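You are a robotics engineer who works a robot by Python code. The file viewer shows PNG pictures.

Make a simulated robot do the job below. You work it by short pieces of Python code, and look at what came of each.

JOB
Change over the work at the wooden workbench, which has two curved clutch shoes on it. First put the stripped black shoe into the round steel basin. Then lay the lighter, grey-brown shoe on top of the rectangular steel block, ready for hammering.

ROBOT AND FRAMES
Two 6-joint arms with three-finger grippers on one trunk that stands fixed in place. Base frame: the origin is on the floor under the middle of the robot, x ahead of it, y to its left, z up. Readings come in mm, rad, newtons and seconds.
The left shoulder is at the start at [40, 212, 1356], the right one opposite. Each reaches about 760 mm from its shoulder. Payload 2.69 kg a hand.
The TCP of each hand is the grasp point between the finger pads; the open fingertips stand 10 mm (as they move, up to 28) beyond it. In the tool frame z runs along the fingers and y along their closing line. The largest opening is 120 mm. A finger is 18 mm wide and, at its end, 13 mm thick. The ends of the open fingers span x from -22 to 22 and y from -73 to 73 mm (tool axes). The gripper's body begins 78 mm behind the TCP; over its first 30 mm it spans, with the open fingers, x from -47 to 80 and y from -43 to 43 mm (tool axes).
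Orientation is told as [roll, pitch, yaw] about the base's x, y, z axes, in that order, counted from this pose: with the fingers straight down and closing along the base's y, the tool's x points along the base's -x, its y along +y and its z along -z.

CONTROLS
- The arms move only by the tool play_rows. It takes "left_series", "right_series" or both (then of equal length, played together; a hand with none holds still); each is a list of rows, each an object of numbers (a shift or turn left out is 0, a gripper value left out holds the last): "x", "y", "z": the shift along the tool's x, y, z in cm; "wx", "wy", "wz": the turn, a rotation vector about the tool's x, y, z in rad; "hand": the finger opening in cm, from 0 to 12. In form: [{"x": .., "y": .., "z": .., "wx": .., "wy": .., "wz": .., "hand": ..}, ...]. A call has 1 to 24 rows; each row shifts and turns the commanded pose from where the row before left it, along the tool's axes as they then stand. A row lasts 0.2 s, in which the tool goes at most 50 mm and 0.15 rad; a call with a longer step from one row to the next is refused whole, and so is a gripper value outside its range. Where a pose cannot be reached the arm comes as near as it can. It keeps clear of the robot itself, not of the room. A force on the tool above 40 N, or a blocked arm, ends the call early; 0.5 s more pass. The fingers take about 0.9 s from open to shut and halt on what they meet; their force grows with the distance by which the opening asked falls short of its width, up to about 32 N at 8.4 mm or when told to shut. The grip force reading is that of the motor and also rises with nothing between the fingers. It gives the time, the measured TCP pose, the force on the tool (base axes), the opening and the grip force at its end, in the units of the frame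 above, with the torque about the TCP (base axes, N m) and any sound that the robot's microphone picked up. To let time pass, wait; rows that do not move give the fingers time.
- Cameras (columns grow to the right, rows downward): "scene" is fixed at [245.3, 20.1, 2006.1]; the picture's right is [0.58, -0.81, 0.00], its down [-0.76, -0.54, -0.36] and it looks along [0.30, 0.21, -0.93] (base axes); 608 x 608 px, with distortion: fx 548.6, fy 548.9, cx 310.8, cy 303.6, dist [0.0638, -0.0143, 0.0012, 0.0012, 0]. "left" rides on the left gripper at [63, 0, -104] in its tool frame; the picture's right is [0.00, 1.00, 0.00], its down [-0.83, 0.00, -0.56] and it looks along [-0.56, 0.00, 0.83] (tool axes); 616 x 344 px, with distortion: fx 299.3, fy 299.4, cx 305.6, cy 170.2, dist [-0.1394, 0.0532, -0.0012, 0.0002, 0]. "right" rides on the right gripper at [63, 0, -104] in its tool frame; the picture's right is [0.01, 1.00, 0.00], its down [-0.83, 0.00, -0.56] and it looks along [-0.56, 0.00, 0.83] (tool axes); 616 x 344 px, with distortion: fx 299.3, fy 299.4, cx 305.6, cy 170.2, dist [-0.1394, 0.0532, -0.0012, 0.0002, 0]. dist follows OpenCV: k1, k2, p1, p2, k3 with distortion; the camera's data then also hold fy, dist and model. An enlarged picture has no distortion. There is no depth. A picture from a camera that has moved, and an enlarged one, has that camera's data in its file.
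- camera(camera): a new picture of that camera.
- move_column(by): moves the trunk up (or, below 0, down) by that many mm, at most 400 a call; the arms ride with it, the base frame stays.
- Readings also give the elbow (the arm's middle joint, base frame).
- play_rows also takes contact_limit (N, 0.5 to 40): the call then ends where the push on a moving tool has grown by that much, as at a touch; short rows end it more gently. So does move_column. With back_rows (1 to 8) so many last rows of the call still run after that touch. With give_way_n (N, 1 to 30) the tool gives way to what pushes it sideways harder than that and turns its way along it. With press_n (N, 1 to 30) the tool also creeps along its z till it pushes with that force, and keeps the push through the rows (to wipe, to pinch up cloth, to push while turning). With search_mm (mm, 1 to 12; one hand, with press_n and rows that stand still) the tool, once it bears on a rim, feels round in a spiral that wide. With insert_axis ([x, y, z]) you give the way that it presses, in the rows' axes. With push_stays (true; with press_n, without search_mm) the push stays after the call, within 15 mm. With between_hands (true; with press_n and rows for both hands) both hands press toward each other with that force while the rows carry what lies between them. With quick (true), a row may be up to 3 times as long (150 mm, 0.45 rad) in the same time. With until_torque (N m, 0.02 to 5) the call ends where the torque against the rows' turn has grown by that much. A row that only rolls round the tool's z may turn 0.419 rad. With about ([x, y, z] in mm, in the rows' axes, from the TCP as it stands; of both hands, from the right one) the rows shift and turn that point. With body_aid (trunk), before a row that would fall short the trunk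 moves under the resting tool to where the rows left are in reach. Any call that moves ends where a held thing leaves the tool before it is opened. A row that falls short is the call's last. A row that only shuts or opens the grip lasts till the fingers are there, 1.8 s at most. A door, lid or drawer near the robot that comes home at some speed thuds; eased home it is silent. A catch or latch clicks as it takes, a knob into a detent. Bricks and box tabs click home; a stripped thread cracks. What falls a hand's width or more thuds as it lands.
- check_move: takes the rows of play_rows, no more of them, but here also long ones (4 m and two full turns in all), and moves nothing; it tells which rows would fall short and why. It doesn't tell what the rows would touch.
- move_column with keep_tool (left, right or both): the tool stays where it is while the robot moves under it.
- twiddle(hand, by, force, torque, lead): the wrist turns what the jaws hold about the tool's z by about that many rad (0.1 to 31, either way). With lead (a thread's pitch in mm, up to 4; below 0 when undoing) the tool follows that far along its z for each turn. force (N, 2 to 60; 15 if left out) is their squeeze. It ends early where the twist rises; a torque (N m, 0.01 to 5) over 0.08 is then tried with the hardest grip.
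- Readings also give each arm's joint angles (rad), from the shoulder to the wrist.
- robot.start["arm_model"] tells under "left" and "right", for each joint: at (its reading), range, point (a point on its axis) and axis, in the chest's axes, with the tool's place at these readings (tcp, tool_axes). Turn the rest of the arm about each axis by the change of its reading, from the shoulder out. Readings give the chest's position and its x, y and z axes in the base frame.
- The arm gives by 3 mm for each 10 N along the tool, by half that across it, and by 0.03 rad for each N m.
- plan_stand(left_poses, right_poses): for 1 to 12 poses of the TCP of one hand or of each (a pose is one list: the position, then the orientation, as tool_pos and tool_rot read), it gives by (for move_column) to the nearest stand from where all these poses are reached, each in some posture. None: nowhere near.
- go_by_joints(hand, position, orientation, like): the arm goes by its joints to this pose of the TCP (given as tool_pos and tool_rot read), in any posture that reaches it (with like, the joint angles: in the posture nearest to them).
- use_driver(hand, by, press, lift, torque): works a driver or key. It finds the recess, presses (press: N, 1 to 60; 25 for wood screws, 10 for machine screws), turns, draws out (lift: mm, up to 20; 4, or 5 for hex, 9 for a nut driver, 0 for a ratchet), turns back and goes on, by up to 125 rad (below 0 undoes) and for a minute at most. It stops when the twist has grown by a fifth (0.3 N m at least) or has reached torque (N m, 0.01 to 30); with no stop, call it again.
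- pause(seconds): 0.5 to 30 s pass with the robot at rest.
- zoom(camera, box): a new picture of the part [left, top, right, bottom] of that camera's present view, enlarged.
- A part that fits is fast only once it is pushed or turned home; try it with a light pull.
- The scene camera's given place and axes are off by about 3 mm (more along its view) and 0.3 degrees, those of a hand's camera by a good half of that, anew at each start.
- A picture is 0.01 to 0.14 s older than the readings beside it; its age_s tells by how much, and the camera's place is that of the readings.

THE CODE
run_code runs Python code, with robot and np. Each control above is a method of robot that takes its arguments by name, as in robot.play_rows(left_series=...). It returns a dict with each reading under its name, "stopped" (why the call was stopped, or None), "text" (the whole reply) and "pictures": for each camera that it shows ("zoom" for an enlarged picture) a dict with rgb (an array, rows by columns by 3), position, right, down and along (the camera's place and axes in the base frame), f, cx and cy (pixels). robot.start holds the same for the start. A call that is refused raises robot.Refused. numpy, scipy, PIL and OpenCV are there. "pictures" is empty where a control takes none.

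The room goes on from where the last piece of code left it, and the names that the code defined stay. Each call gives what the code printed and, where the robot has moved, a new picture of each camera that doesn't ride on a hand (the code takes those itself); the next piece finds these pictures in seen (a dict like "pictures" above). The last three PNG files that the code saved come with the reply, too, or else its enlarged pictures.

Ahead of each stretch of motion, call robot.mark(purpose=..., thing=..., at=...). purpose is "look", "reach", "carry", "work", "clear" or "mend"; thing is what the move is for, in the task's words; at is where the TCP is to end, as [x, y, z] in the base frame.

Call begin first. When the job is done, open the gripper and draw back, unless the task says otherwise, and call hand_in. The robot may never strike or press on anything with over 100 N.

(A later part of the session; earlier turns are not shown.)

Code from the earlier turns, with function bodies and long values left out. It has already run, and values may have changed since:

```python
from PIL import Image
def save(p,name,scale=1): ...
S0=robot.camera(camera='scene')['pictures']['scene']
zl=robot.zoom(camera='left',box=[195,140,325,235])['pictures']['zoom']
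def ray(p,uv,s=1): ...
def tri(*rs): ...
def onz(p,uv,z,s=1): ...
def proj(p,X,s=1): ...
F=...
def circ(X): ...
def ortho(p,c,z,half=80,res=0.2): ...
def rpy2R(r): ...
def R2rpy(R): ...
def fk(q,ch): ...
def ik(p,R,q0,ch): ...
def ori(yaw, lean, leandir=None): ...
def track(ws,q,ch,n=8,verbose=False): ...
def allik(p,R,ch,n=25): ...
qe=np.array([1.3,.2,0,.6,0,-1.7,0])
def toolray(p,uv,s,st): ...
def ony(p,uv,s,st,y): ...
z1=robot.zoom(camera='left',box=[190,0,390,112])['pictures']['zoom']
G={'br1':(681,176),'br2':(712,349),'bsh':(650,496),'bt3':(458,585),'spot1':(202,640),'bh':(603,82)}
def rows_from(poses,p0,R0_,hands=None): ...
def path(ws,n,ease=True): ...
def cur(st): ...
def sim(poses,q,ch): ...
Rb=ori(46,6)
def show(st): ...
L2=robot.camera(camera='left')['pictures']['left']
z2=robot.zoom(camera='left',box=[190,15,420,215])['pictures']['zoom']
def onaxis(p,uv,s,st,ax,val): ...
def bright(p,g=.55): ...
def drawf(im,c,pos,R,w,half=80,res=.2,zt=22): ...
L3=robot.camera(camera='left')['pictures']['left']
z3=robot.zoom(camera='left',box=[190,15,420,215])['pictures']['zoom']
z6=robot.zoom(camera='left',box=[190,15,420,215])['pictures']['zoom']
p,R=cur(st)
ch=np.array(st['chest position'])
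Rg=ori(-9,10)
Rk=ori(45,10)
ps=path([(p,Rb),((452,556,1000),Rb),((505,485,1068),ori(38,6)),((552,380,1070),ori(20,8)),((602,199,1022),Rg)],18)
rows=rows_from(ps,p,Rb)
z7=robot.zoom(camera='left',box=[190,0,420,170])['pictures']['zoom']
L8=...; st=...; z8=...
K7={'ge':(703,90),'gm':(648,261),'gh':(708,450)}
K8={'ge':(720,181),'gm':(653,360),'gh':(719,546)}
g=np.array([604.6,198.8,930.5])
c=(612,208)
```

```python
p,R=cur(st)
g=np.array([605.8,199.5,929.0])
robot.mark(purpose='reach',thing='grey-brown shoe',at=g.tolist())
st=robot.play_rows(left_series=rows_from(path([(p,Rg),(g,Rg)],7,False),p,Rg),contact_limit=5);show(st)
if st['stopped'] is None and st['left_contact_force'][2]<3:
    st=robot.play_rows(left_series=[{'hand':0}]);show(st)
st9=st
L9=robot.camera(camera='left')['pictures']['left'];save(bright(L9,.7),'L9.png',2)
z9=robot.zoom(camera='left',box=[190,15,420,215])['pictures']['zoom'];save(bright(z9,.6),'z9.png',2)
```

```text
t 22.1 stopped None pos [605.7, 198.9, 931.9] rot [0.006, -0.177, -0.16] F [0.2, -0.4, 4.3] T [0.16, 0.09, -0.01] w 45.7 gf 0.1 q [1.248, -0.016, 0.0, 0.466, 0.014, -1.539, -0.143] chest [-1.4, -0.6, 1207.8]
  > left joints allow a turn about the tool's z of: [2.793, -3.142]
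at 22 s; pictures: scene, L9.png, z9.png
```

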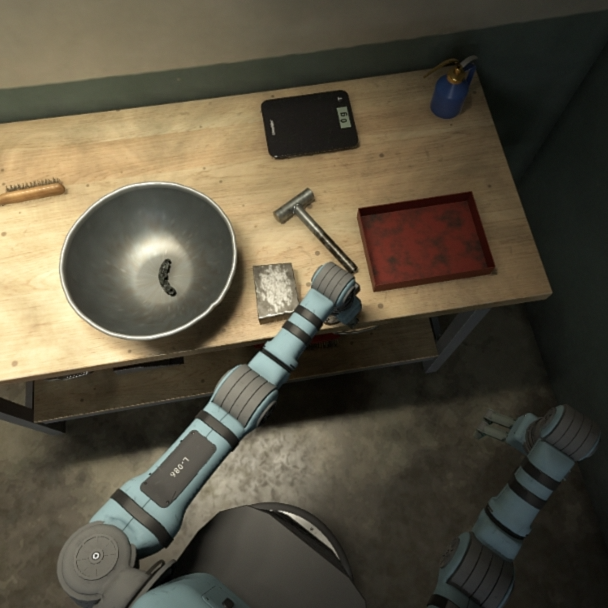

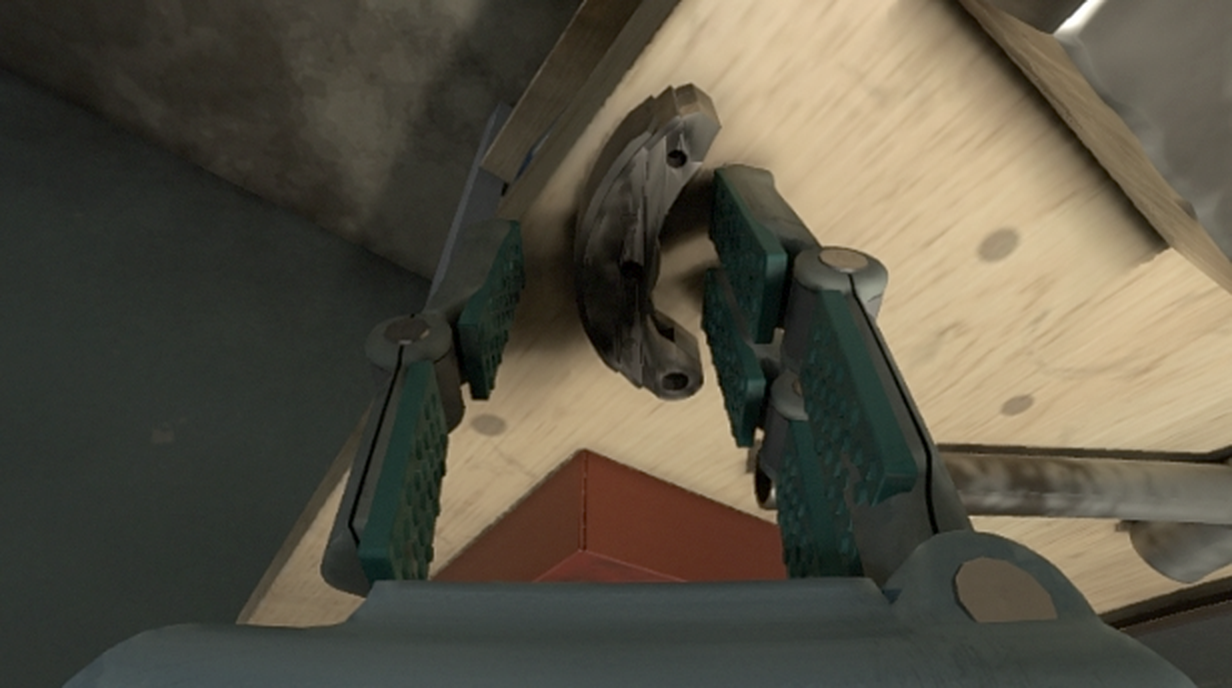

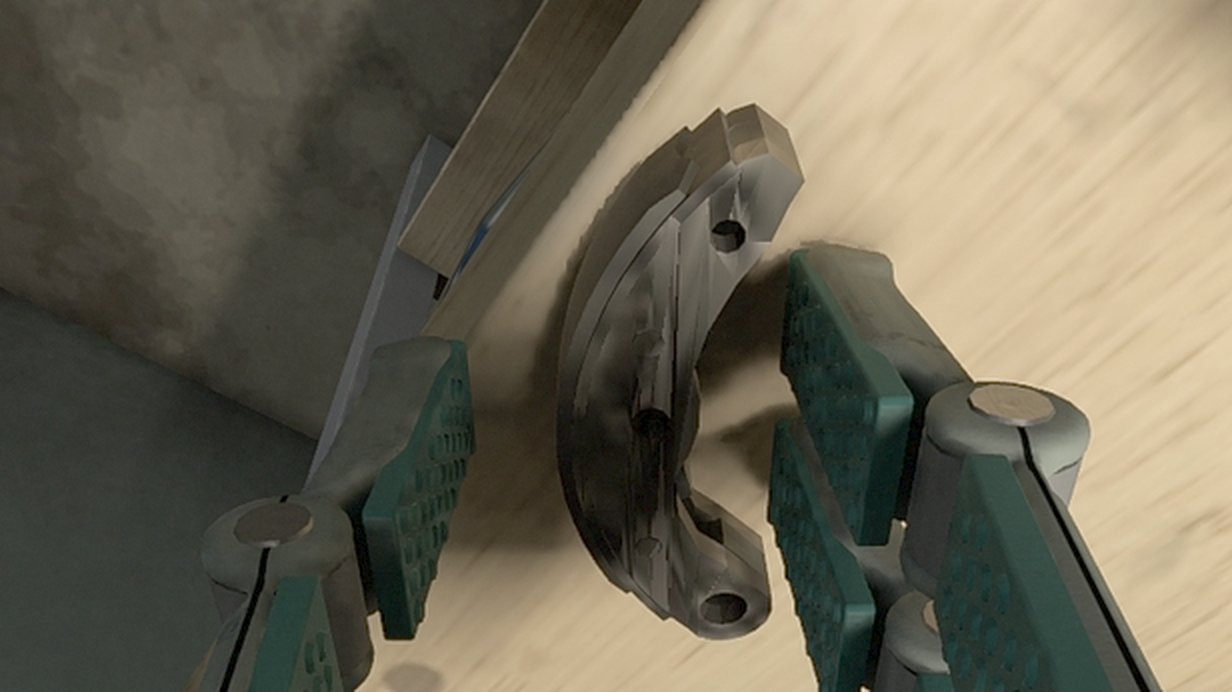

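```python
p,R=cur(st)
rows=rows_from([(p+[0,0,3.2],Rg)],p,Rg)+[{'hand':0}]
st=robot.play_rows(left_series=rows);show(st)
st10=st
z10=robot.zoom(camera='left',box=[190,15,420,215])['pictures']['zoom'];save(bright(z10,.6),'z10.png',2)
```

```text
t 23.2 stopped None pos [606.2, 199.8, 932.3] rot [0.006, -0.173, -0.158] F [0.2, 0.0, 0.3] T [0.03, -0.03, 0.0] w 26.1 gf 31.8 q [1.258, -0.016, 0.0, 0.45, 0.016, -1.536, -0.145] chest [-0.2, 0.7, 1208.2]
  > left joints allow a turn about the tool's z of: [2.793, -3.142]
at 23 s; pictures: scene, z10.png
```

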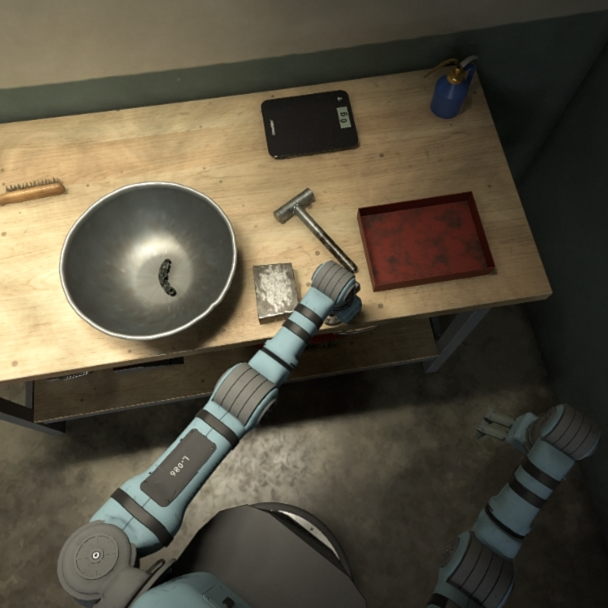

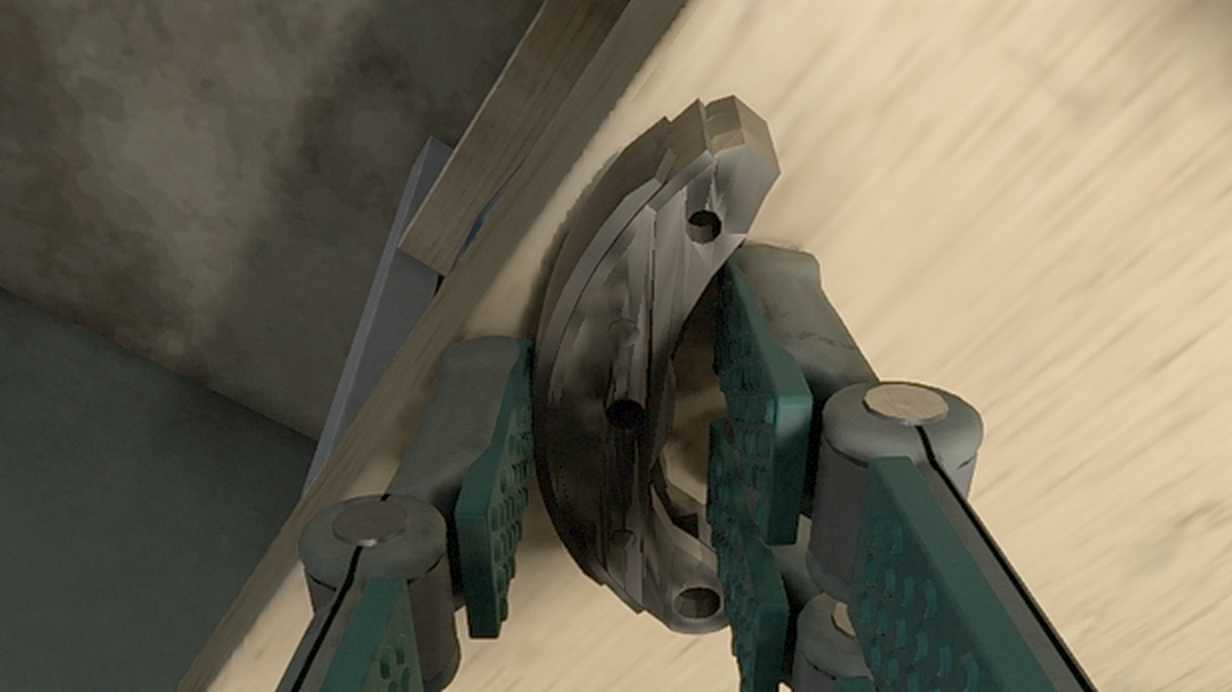

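```python
p,R=cur(st);ch=np.array(st['chest position'])
Rk=ori(45,10)
ps=path([(p,Rg),((603,205,978),Rg),((591,258,1000),ori(15,10)),((561.5,334,985),Rk)],13)
sim(ps,np.array(st['left_joint angles']),ch)
rows=rows_from(ps,p,Rg)
print(max(np.linalg.norm([r['wx'],r['wy'],r['wz']]) for r in rows))
c=robot.check_move(left_series=rows);print(c['text'])
if 'every row is in reach' in c['text']:
    robot.mark(purpose='carry',thing='grey-brown shoe',at=[561.5,334,972])
    st=robot.play_rows(left_series=rows);show(st)
    L11=robot.camera(camera='left')['pictures']['left'];save(bright(L11,.7),'L11.png',2)
    z11=robot.zoom(camera='left',box=[190,15,420,215])['pictures']['zoom'];save(bright(z11,.6),'z11.png',2)
```

```text
[606. 200. 944.] [ 1.27 -0.01  0.    0.47  0.02 -1.57 -0.14] e0.0 elb [ 328.  209. 1148.] r_basin 397
[605. 202. 963.] [ 1.28 -0.01  0.    0.53  0.02 -1.64 -0.14] e0.0 elb [ 328.  210. 1150.] r_basin 395
[603. 205. 978.] [ 1.28 -0.    0.    0.58  0.03 -1.7  -0.15] e0.0 elb [ 329.  212. 1152.] r_basin 392
[601. 213. 987.] [ 1.28  0.    0.    0.63  0.01 -1.74 -0.05] e0.0 elb [ 328.  214. 1150.] r_basin 384
[598. 226. 993.] [ 1.27  0.02  0.    0.68  0.   -1.77  0.03] e0.0 elb [ 328.  219. 1148.] r_basin 371
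[595. 241. 998.] [ 1.26  0.05  0.    0.71 -0.   -1.8   0.1 ] e0.0 elb [ 327.  226. 1146.] r_basin 355
[ 591.  256. 1000.] [ 1.25  0.07  0.    0.75 -0.01 -1.83  0.18] e0.0 elb [ 326.  233. 1143.] r_basin 340
[ 587.  270. 1000.] [ 1.24  0.09  0.    0.78 -0.02 -1.85  0.26] e0.0 elb [ 325.  240. 1139.] r_basin 326
[582. 284. 999.] [ 1.22  0.12  0.    0.81 -0.02 -1.87  0.34] e0.0 elb [ 323.  246. 1135.] r_basin 311
[577. 299. 997.] [ 1.2   0.14  0.    0.84 -0.02 -1.88  0.42] e0.0 elb [ 320.  254. 1130.] r_basin 295
[571. 314. 993.] [ 1.18  0.17  0.    0.87 -0.02 -1.9   0.5 ] e0.0 elb [ 317.  261. 1124.] r_basin 279
[565. 327. 988.] [ 1.16  0.19  0.    0.89 -0.02 -1.91  0.56] e0.0 elb [ 315.  268. 1119.] r_basin 265
[562. 334. 985.] [ 1.15  0.21  0.    0.9  -0.02 -1.91  0.6 ] e0.0 elb [ 313.  272. 1116.] r_basin 257
0.10112139334829248
every row is in reach
t 26.3 stopped None pos [559.9, 333.6, 985.2] rot [0.004, -0.177, 0.784] F [-0.7, -0.2, -1.2] T [-0.01, -0.03, 0.0] w 26.1 gf 31.9 q [1.134, 0.206, 0.0, 0.935, -0.016, -1.934, 0.595] chest [0.1, 1.0, 1208.2]
  > left joints allow a turn about the tool's z of: [3.491, -2.269]
at 26 s; pictures: scene, L11.png, z11.png
```

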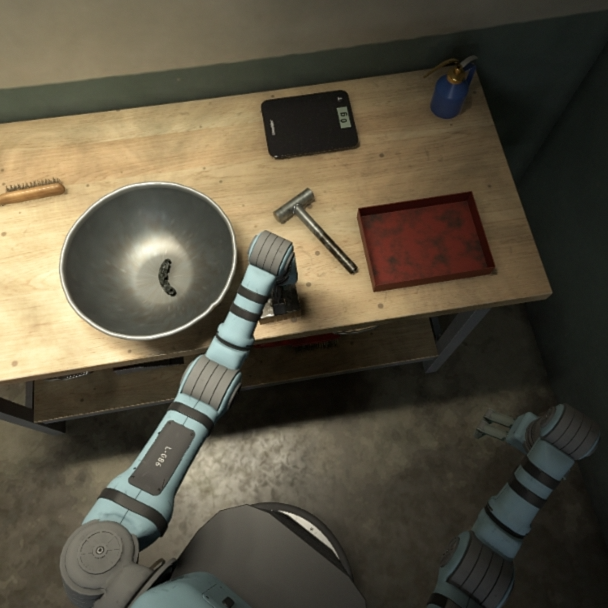

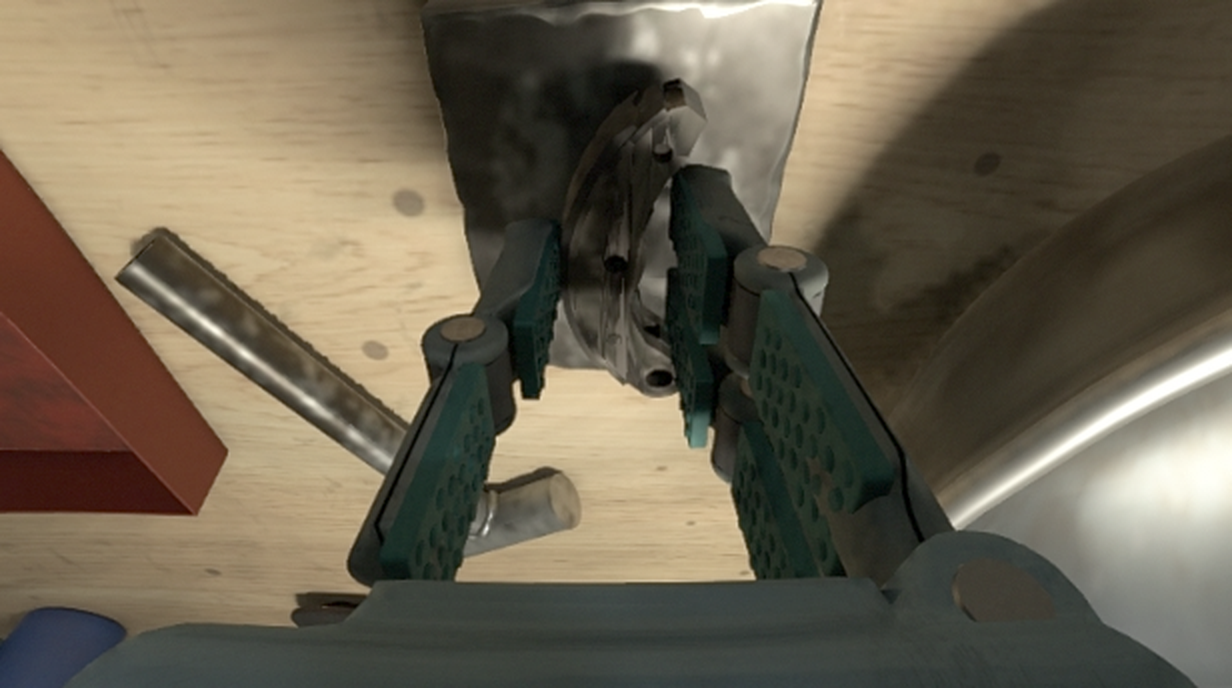

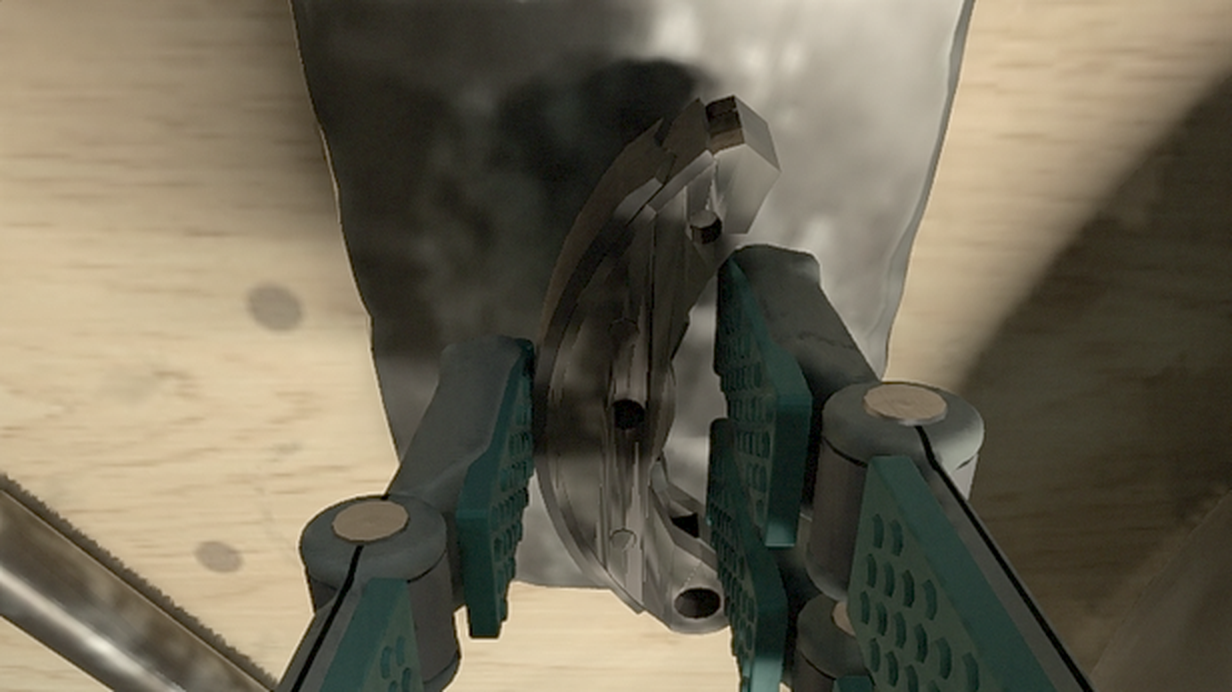

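```python
u=np.array([np.cos(np.radians(46)),np.sin(np.radians(46)),0]);v=np.array([-u[1],u[0],0])
print('block along',onz(L11,(620,5),938,2)@u,onz(L11,(580,368),938,2)@u,'shoe',onz(L11,(678,108),967,2)@u,onz(L11,(660,396),967,2)@u)
print('block across',onz(L11,(455,190),938,2)@v,onz(L11,(786,180),938,2)@v,'shoe',onz(L11,(570,260),967,2)@v,onz(L11,(706,120),967,2)@v)
p,R=cur(st)
st=robot.play_rows(left_series=rows_from(path([(p,Rk),(p+[0,0,-18],Rk)],8,False),p,Rk),contact_limit=3.5);show(st)
z12=robot.zoom(camera='left',box=[190,15,420,215])['pictures']['zoom'];save(bright(z12,.6),'z12.png',2)
```

```text
block along 581.1473860926706 692.4487827386957 shoe 592.5501716642779 673.9169736517524
block across -211.77984007086664 -125.86553608045551 shoe -180.43275910159554 -152.47951910668945
t 28.4 stopped stopped in row 8 (left hand): the force on the tool changed by as much as was asked; the commanded pose now lies on the row's line, as far along as the tool got pos [561.0, 333.6, 971.2] rot [0.002, -0.174, 0.783] F [0.2, 0.4, -1.2] T [-0.01, 0.01, 0.01] w 26.1 gf 31.5 q [1.122, 0.206, 0.0, 0.902, -0.014, -1.89, 0.597] chest [0.1, 0.9, 1208.1]
  > left joints allow a turn about the tool's z of: [3.491, -2.269]
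  > stopped in row 8 (left hand): the force on the tool changed by as much as was asked; the commanded pose now lies on the row's line, as far along as the tool got
at 28 s; pictures: scene, z12.png
```

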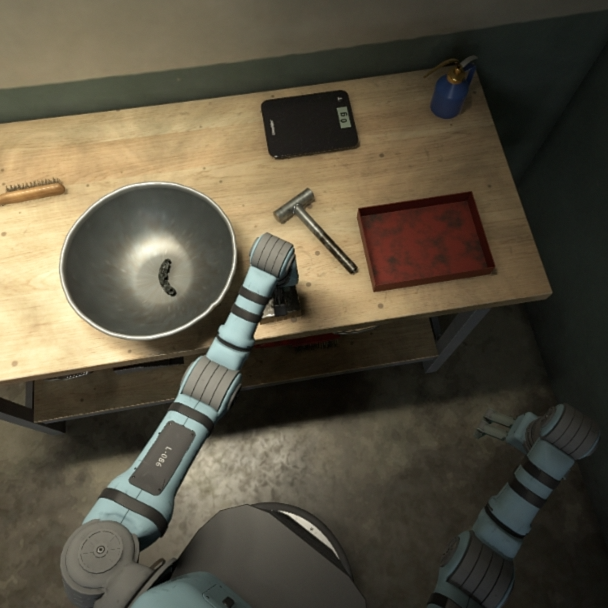

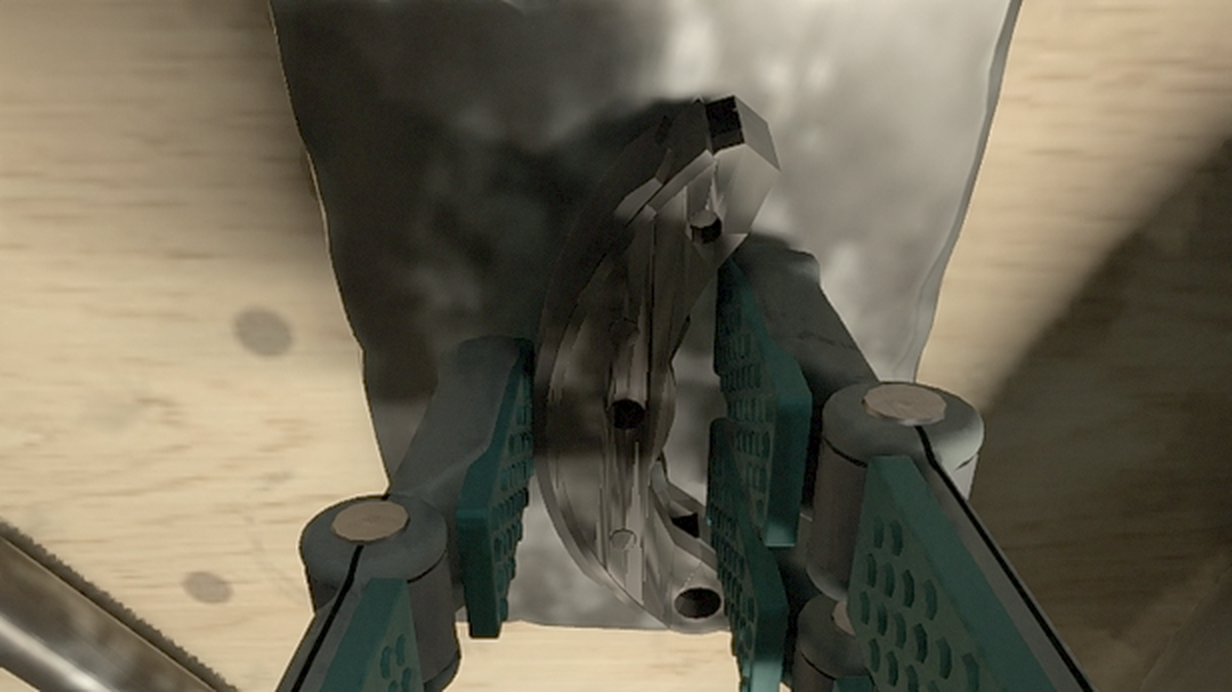

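```python
robot.mark(purpose='clear',thing='grey-brown shoe',at=[570,270,1090])
st=robot.play_rows(left_series=[{'hand':5.2}]);show(st)
p,R=cur(st);ch=np.array(st['chest position'])
ps=path([(p,Rk),((561,332,1015),ori(45,6)),((570,270,1090),ori(45,3))],8)
sim(ps,np.array(st['left_joint angles']),ch)
rows=rows_from(ps,p,Rk)
c=robot.check_move(left_series=rows);print(c['text'])
z13=robot.zoom(camera='left',box=[190,15,420,215])['pictures']['zoom'];save(bright(z13,.6),'z13.png',2)
```

```text
t 28.9 stopped None pos [560.8, 333.5, 973.0] rot [0.002, -0.175, 0.783] F [0.0, -0.2, 0.0] T [-0.04, -0.02, -0.03] w 51.9 gf 0.0 q [1.119, 0.204, 0.0, 0.908, -0.014, -1.892, 0.599] chest [-0.2, 0.7, 1208.2]
  > left joints allow a turn about the tool's z of: [3.491, -2.269]
[561. 333. 983.] [ 1.16  0.21  0.    0.88 -0.01 -1.91  0.6 ] e0.0 elb [ 313.  273. 1118.] r_basin 257
[ 561.  333. 1001.] [ 1.22  0.21  0.    0.81 -0.   -1.93  0.59] e0.0 elb [ 319.  274. 1137.] r_basin 258
[ 561.  331. 1021.] [ 1.3   0.21  0.    0.73  0.   -1.95  0.58] e0.0 elb [ 323.  274. 1158.] r_basin 259
[ 562.  325. 1039.] [ 1.36  0.2   0.    0.68 -0.01 -1.97  0.59] e0.0 elb [ 326.  271. 1175.] r_basin 265
[ 564.  313. 1056.] [ 1.42  0.18  0.    0.62 -0.02 -1.98  0.6 ] e0.0 elb [ 329.  264. 1192.] r_basin 277
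[ 566.  297. 1072.] [ 1.49  0.14  0.    0.53 -0.03 -1.97  0.63] e0.0 elb [ 331.  255. 1212.] r_basin 293
[ 569.  280. 1084.] [ 1.56  0.11  0.    0.42 -0.04 -1.94  0.66] e0.0 elb [ 331.  245. 1234.] r_basin 309
[ 570.  270. 1090.] [ 1.63  0.09  0.    0.3  -0.04 -1.89  0.68] e0.0 elb [ 329.  240. 1252.] r_basin 319
every row is in reach
at 29 s; pictures: scene, z13.png
```

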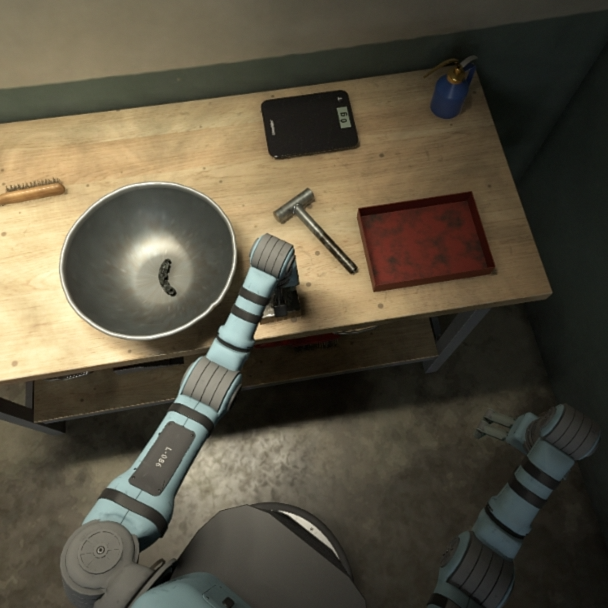

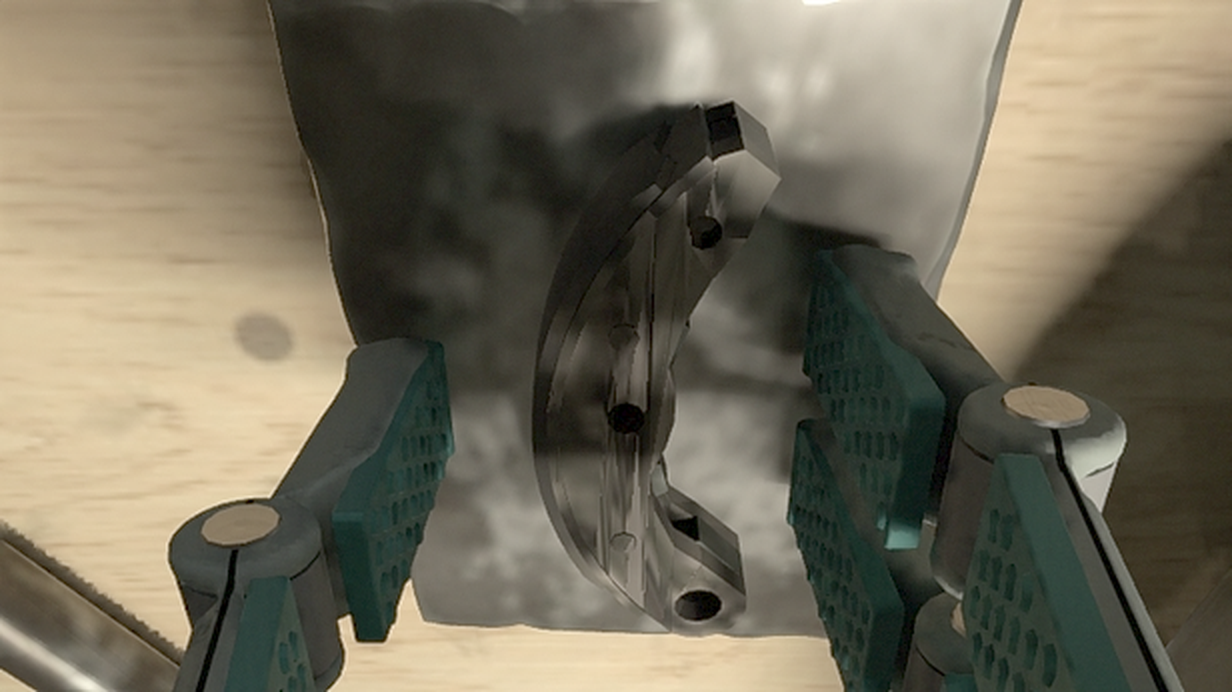

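```python
ps=path([(p,Rk),((561,332,1015),ori(45,6)),((569,235,1085),ori(45,2.5))],8)
sim(ps,np.array(st['left_joint angles']),ch)
rows=rows_from(ps,p,Rk,[None]*3+[12]*5)
c=robot.check_move(left_series=rows);print(c['text'])
if 'every row is in reach' in c['text']:
    robot.mark(purpose='clear',thing='grey-brown shoe',at=[569,235,1085])
    st=robot.play_rows(left_series=rows);show(st)
    L14=robot.camera(camera='left')['pictures']['left'];save(L14,'L14.png',2)
    z14=robot.zoom(camera='scene',box=[130,190,330,390])['pictures']['zoom'];save(z14,'z14.png',2)
    S14=robot.camera(camera='scene')['pictures']['scene']
    Image.fromarray(np.hstack([S0['rgb'],S14['rgb']])).save('cmp.png')
```

```text
[561. 333. 985.] [ 1.16  0.21  0.    0.87 -0.01 -1.91  0.6 ] e0.0 elb [ 314.  273. 1120.] r_basin 257
[ 561.  333. 1006.] [ 1.24  0.21  0.    0.79  0.   -1.94  0.59] e0.0 elb [ 320.  274. 1142.] r_basin 258
[ 561.  330. 1026.] [ 1.31  0.21  0.    0.72 -0.   -1.96  0.58] e0.0 elb [ 324.  273. 1163.] r_basin 261
[ 562.  319. 1044.] [ 1.37  0.19  0.    0.67 -0.01 -1.98  0.6 ] e0.0 elb [ 327.  267. 1178.] r_basin 271
[ 564.  300. 1060.] [ 1.42  0.15  0.    0.63 -0.02 -2.    0.63] e0.0 elb [ 330.  257. 1193.] r_basin 289
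[ 566.  275. 1073.] [ 1.48  0.11  0.    0.57 -0.03 -2.    0.67] e0.0 elb [ 332.  243. 1208.] r_basin 313
[ 568.  250. 1082.] [ 1.53  0.06  0.    0.49 -0.03 -1.98  0.71] e0.0 elb [ 333.  229. 1223.] r_basin 337
[ 569.  235. 1085.] [ 1.56  0.03  0.    0.43 -0.03 -1.96  0.74] e0.0 elb [ 333.  221. 1233.] r_basin 351
every row is in reach
t 31.0 stopped None pos [568.2, 235.6, 1083.2] rot [0.003, -0.052, 0.785] F [0.3, -0.9, -0.1] T [-0.02, 0.02, -0.04] w 120.0 gf 0.1 q [1.522, 0.026, 0.0, 0.517, -0.04, -2.002, 0.74] chest [-0.2, 0.6, 1208.2]
  > left joints allow a turn about the tool's z of: [3.665, -2.269]
at 31 s; pictures: scene, L14.png, z14.png, cmp.png
```

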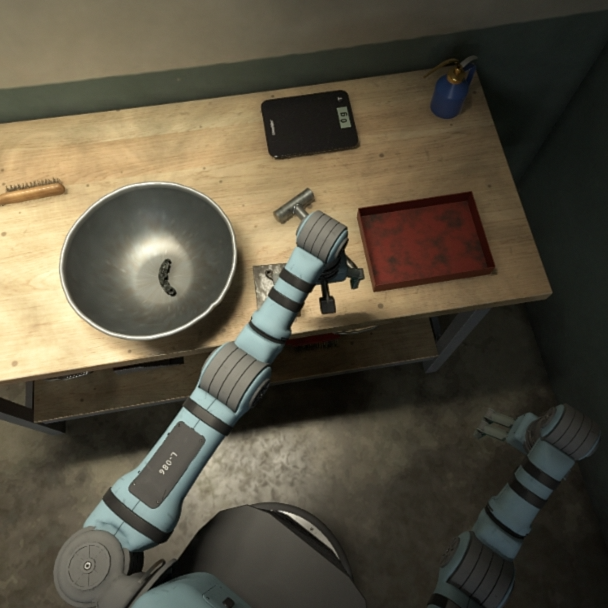

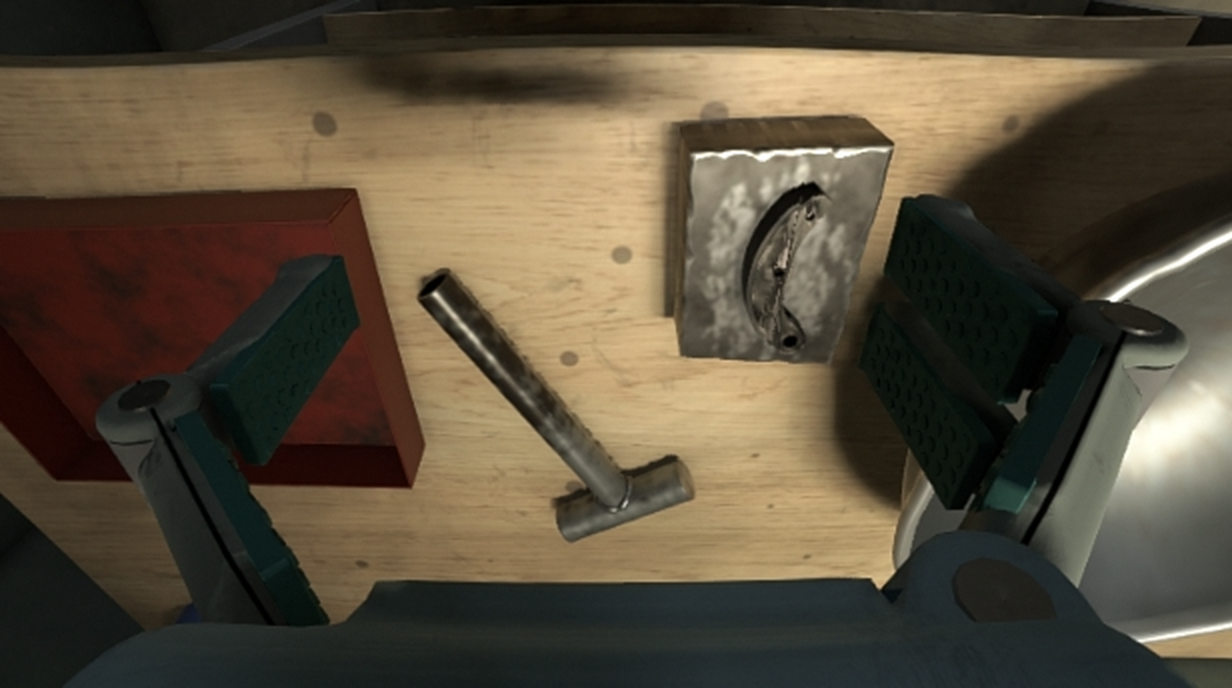

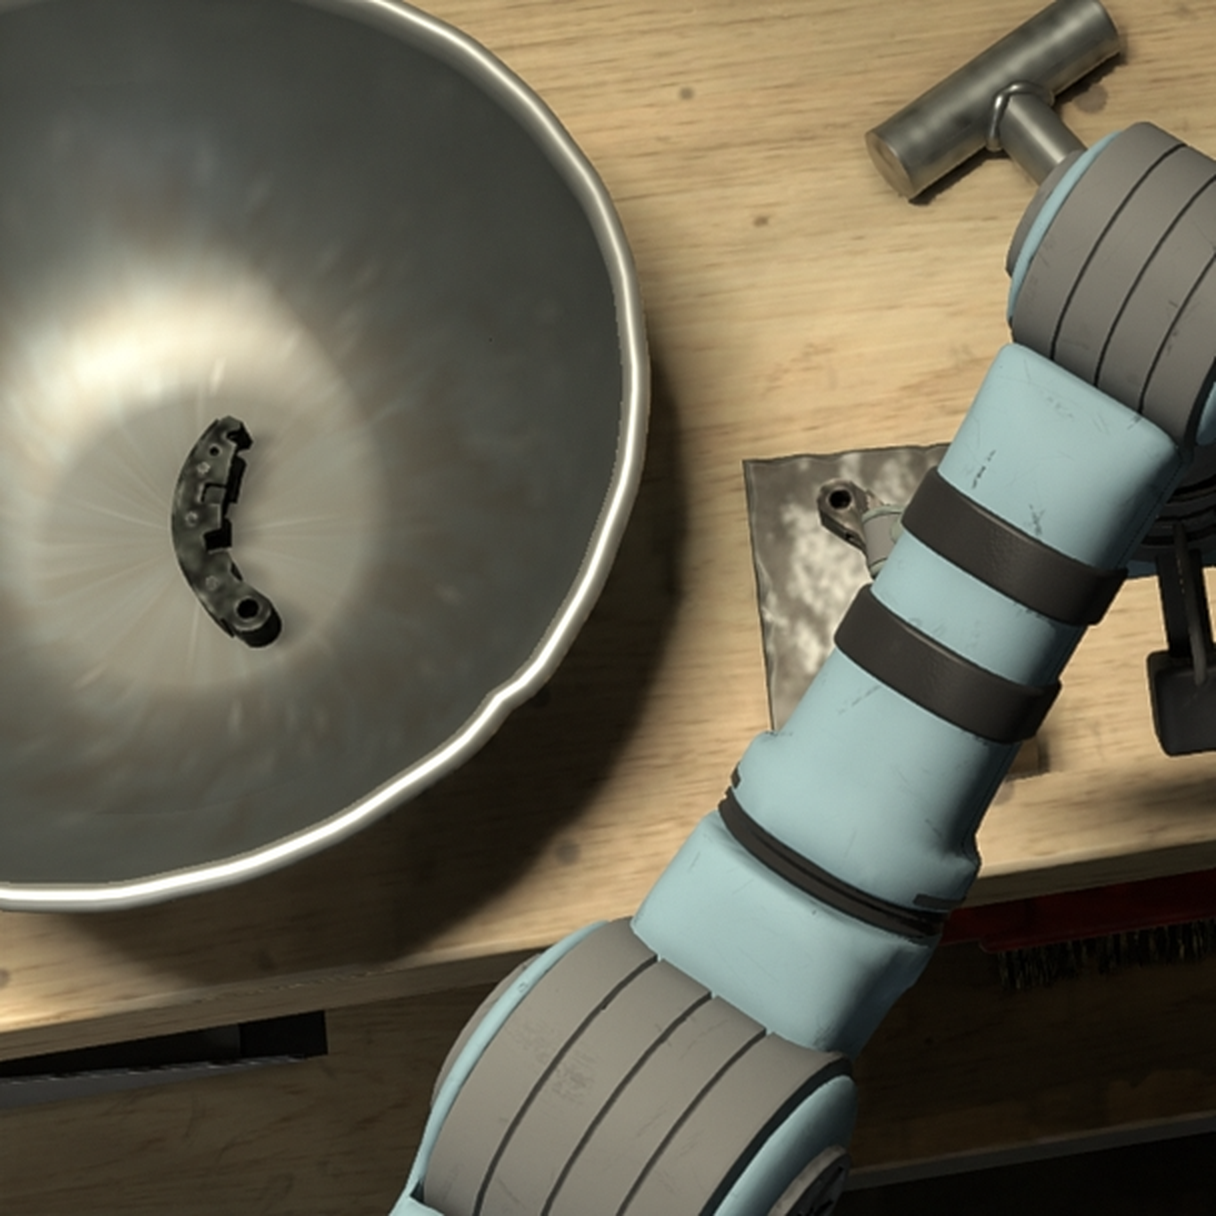

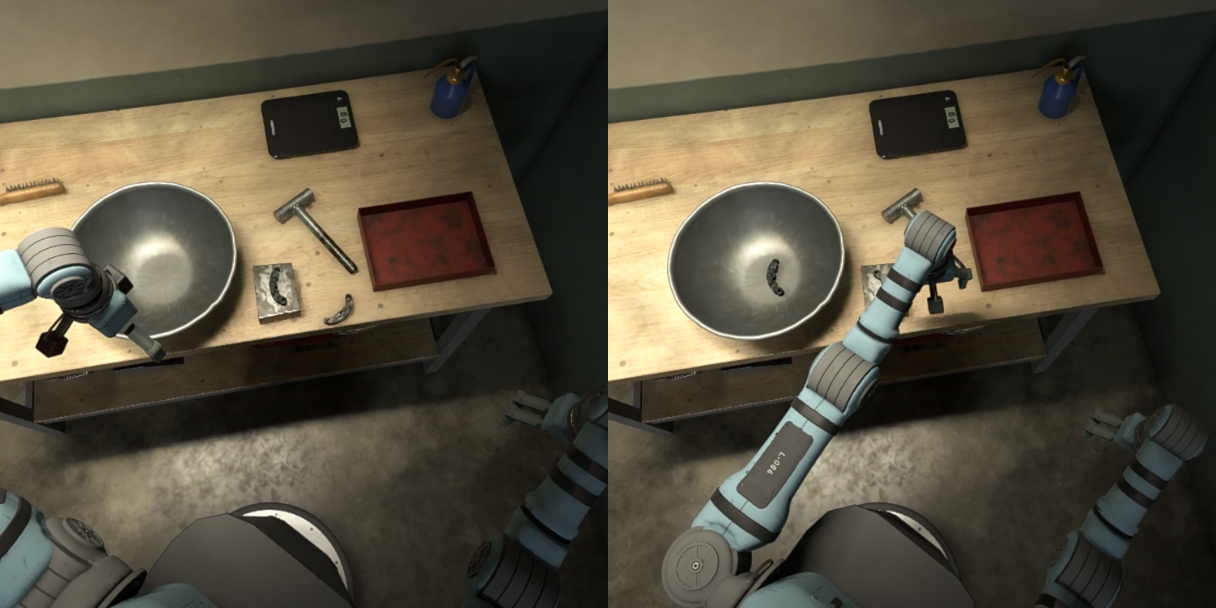

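Request:
hand_in()

```text
Handed in.
```

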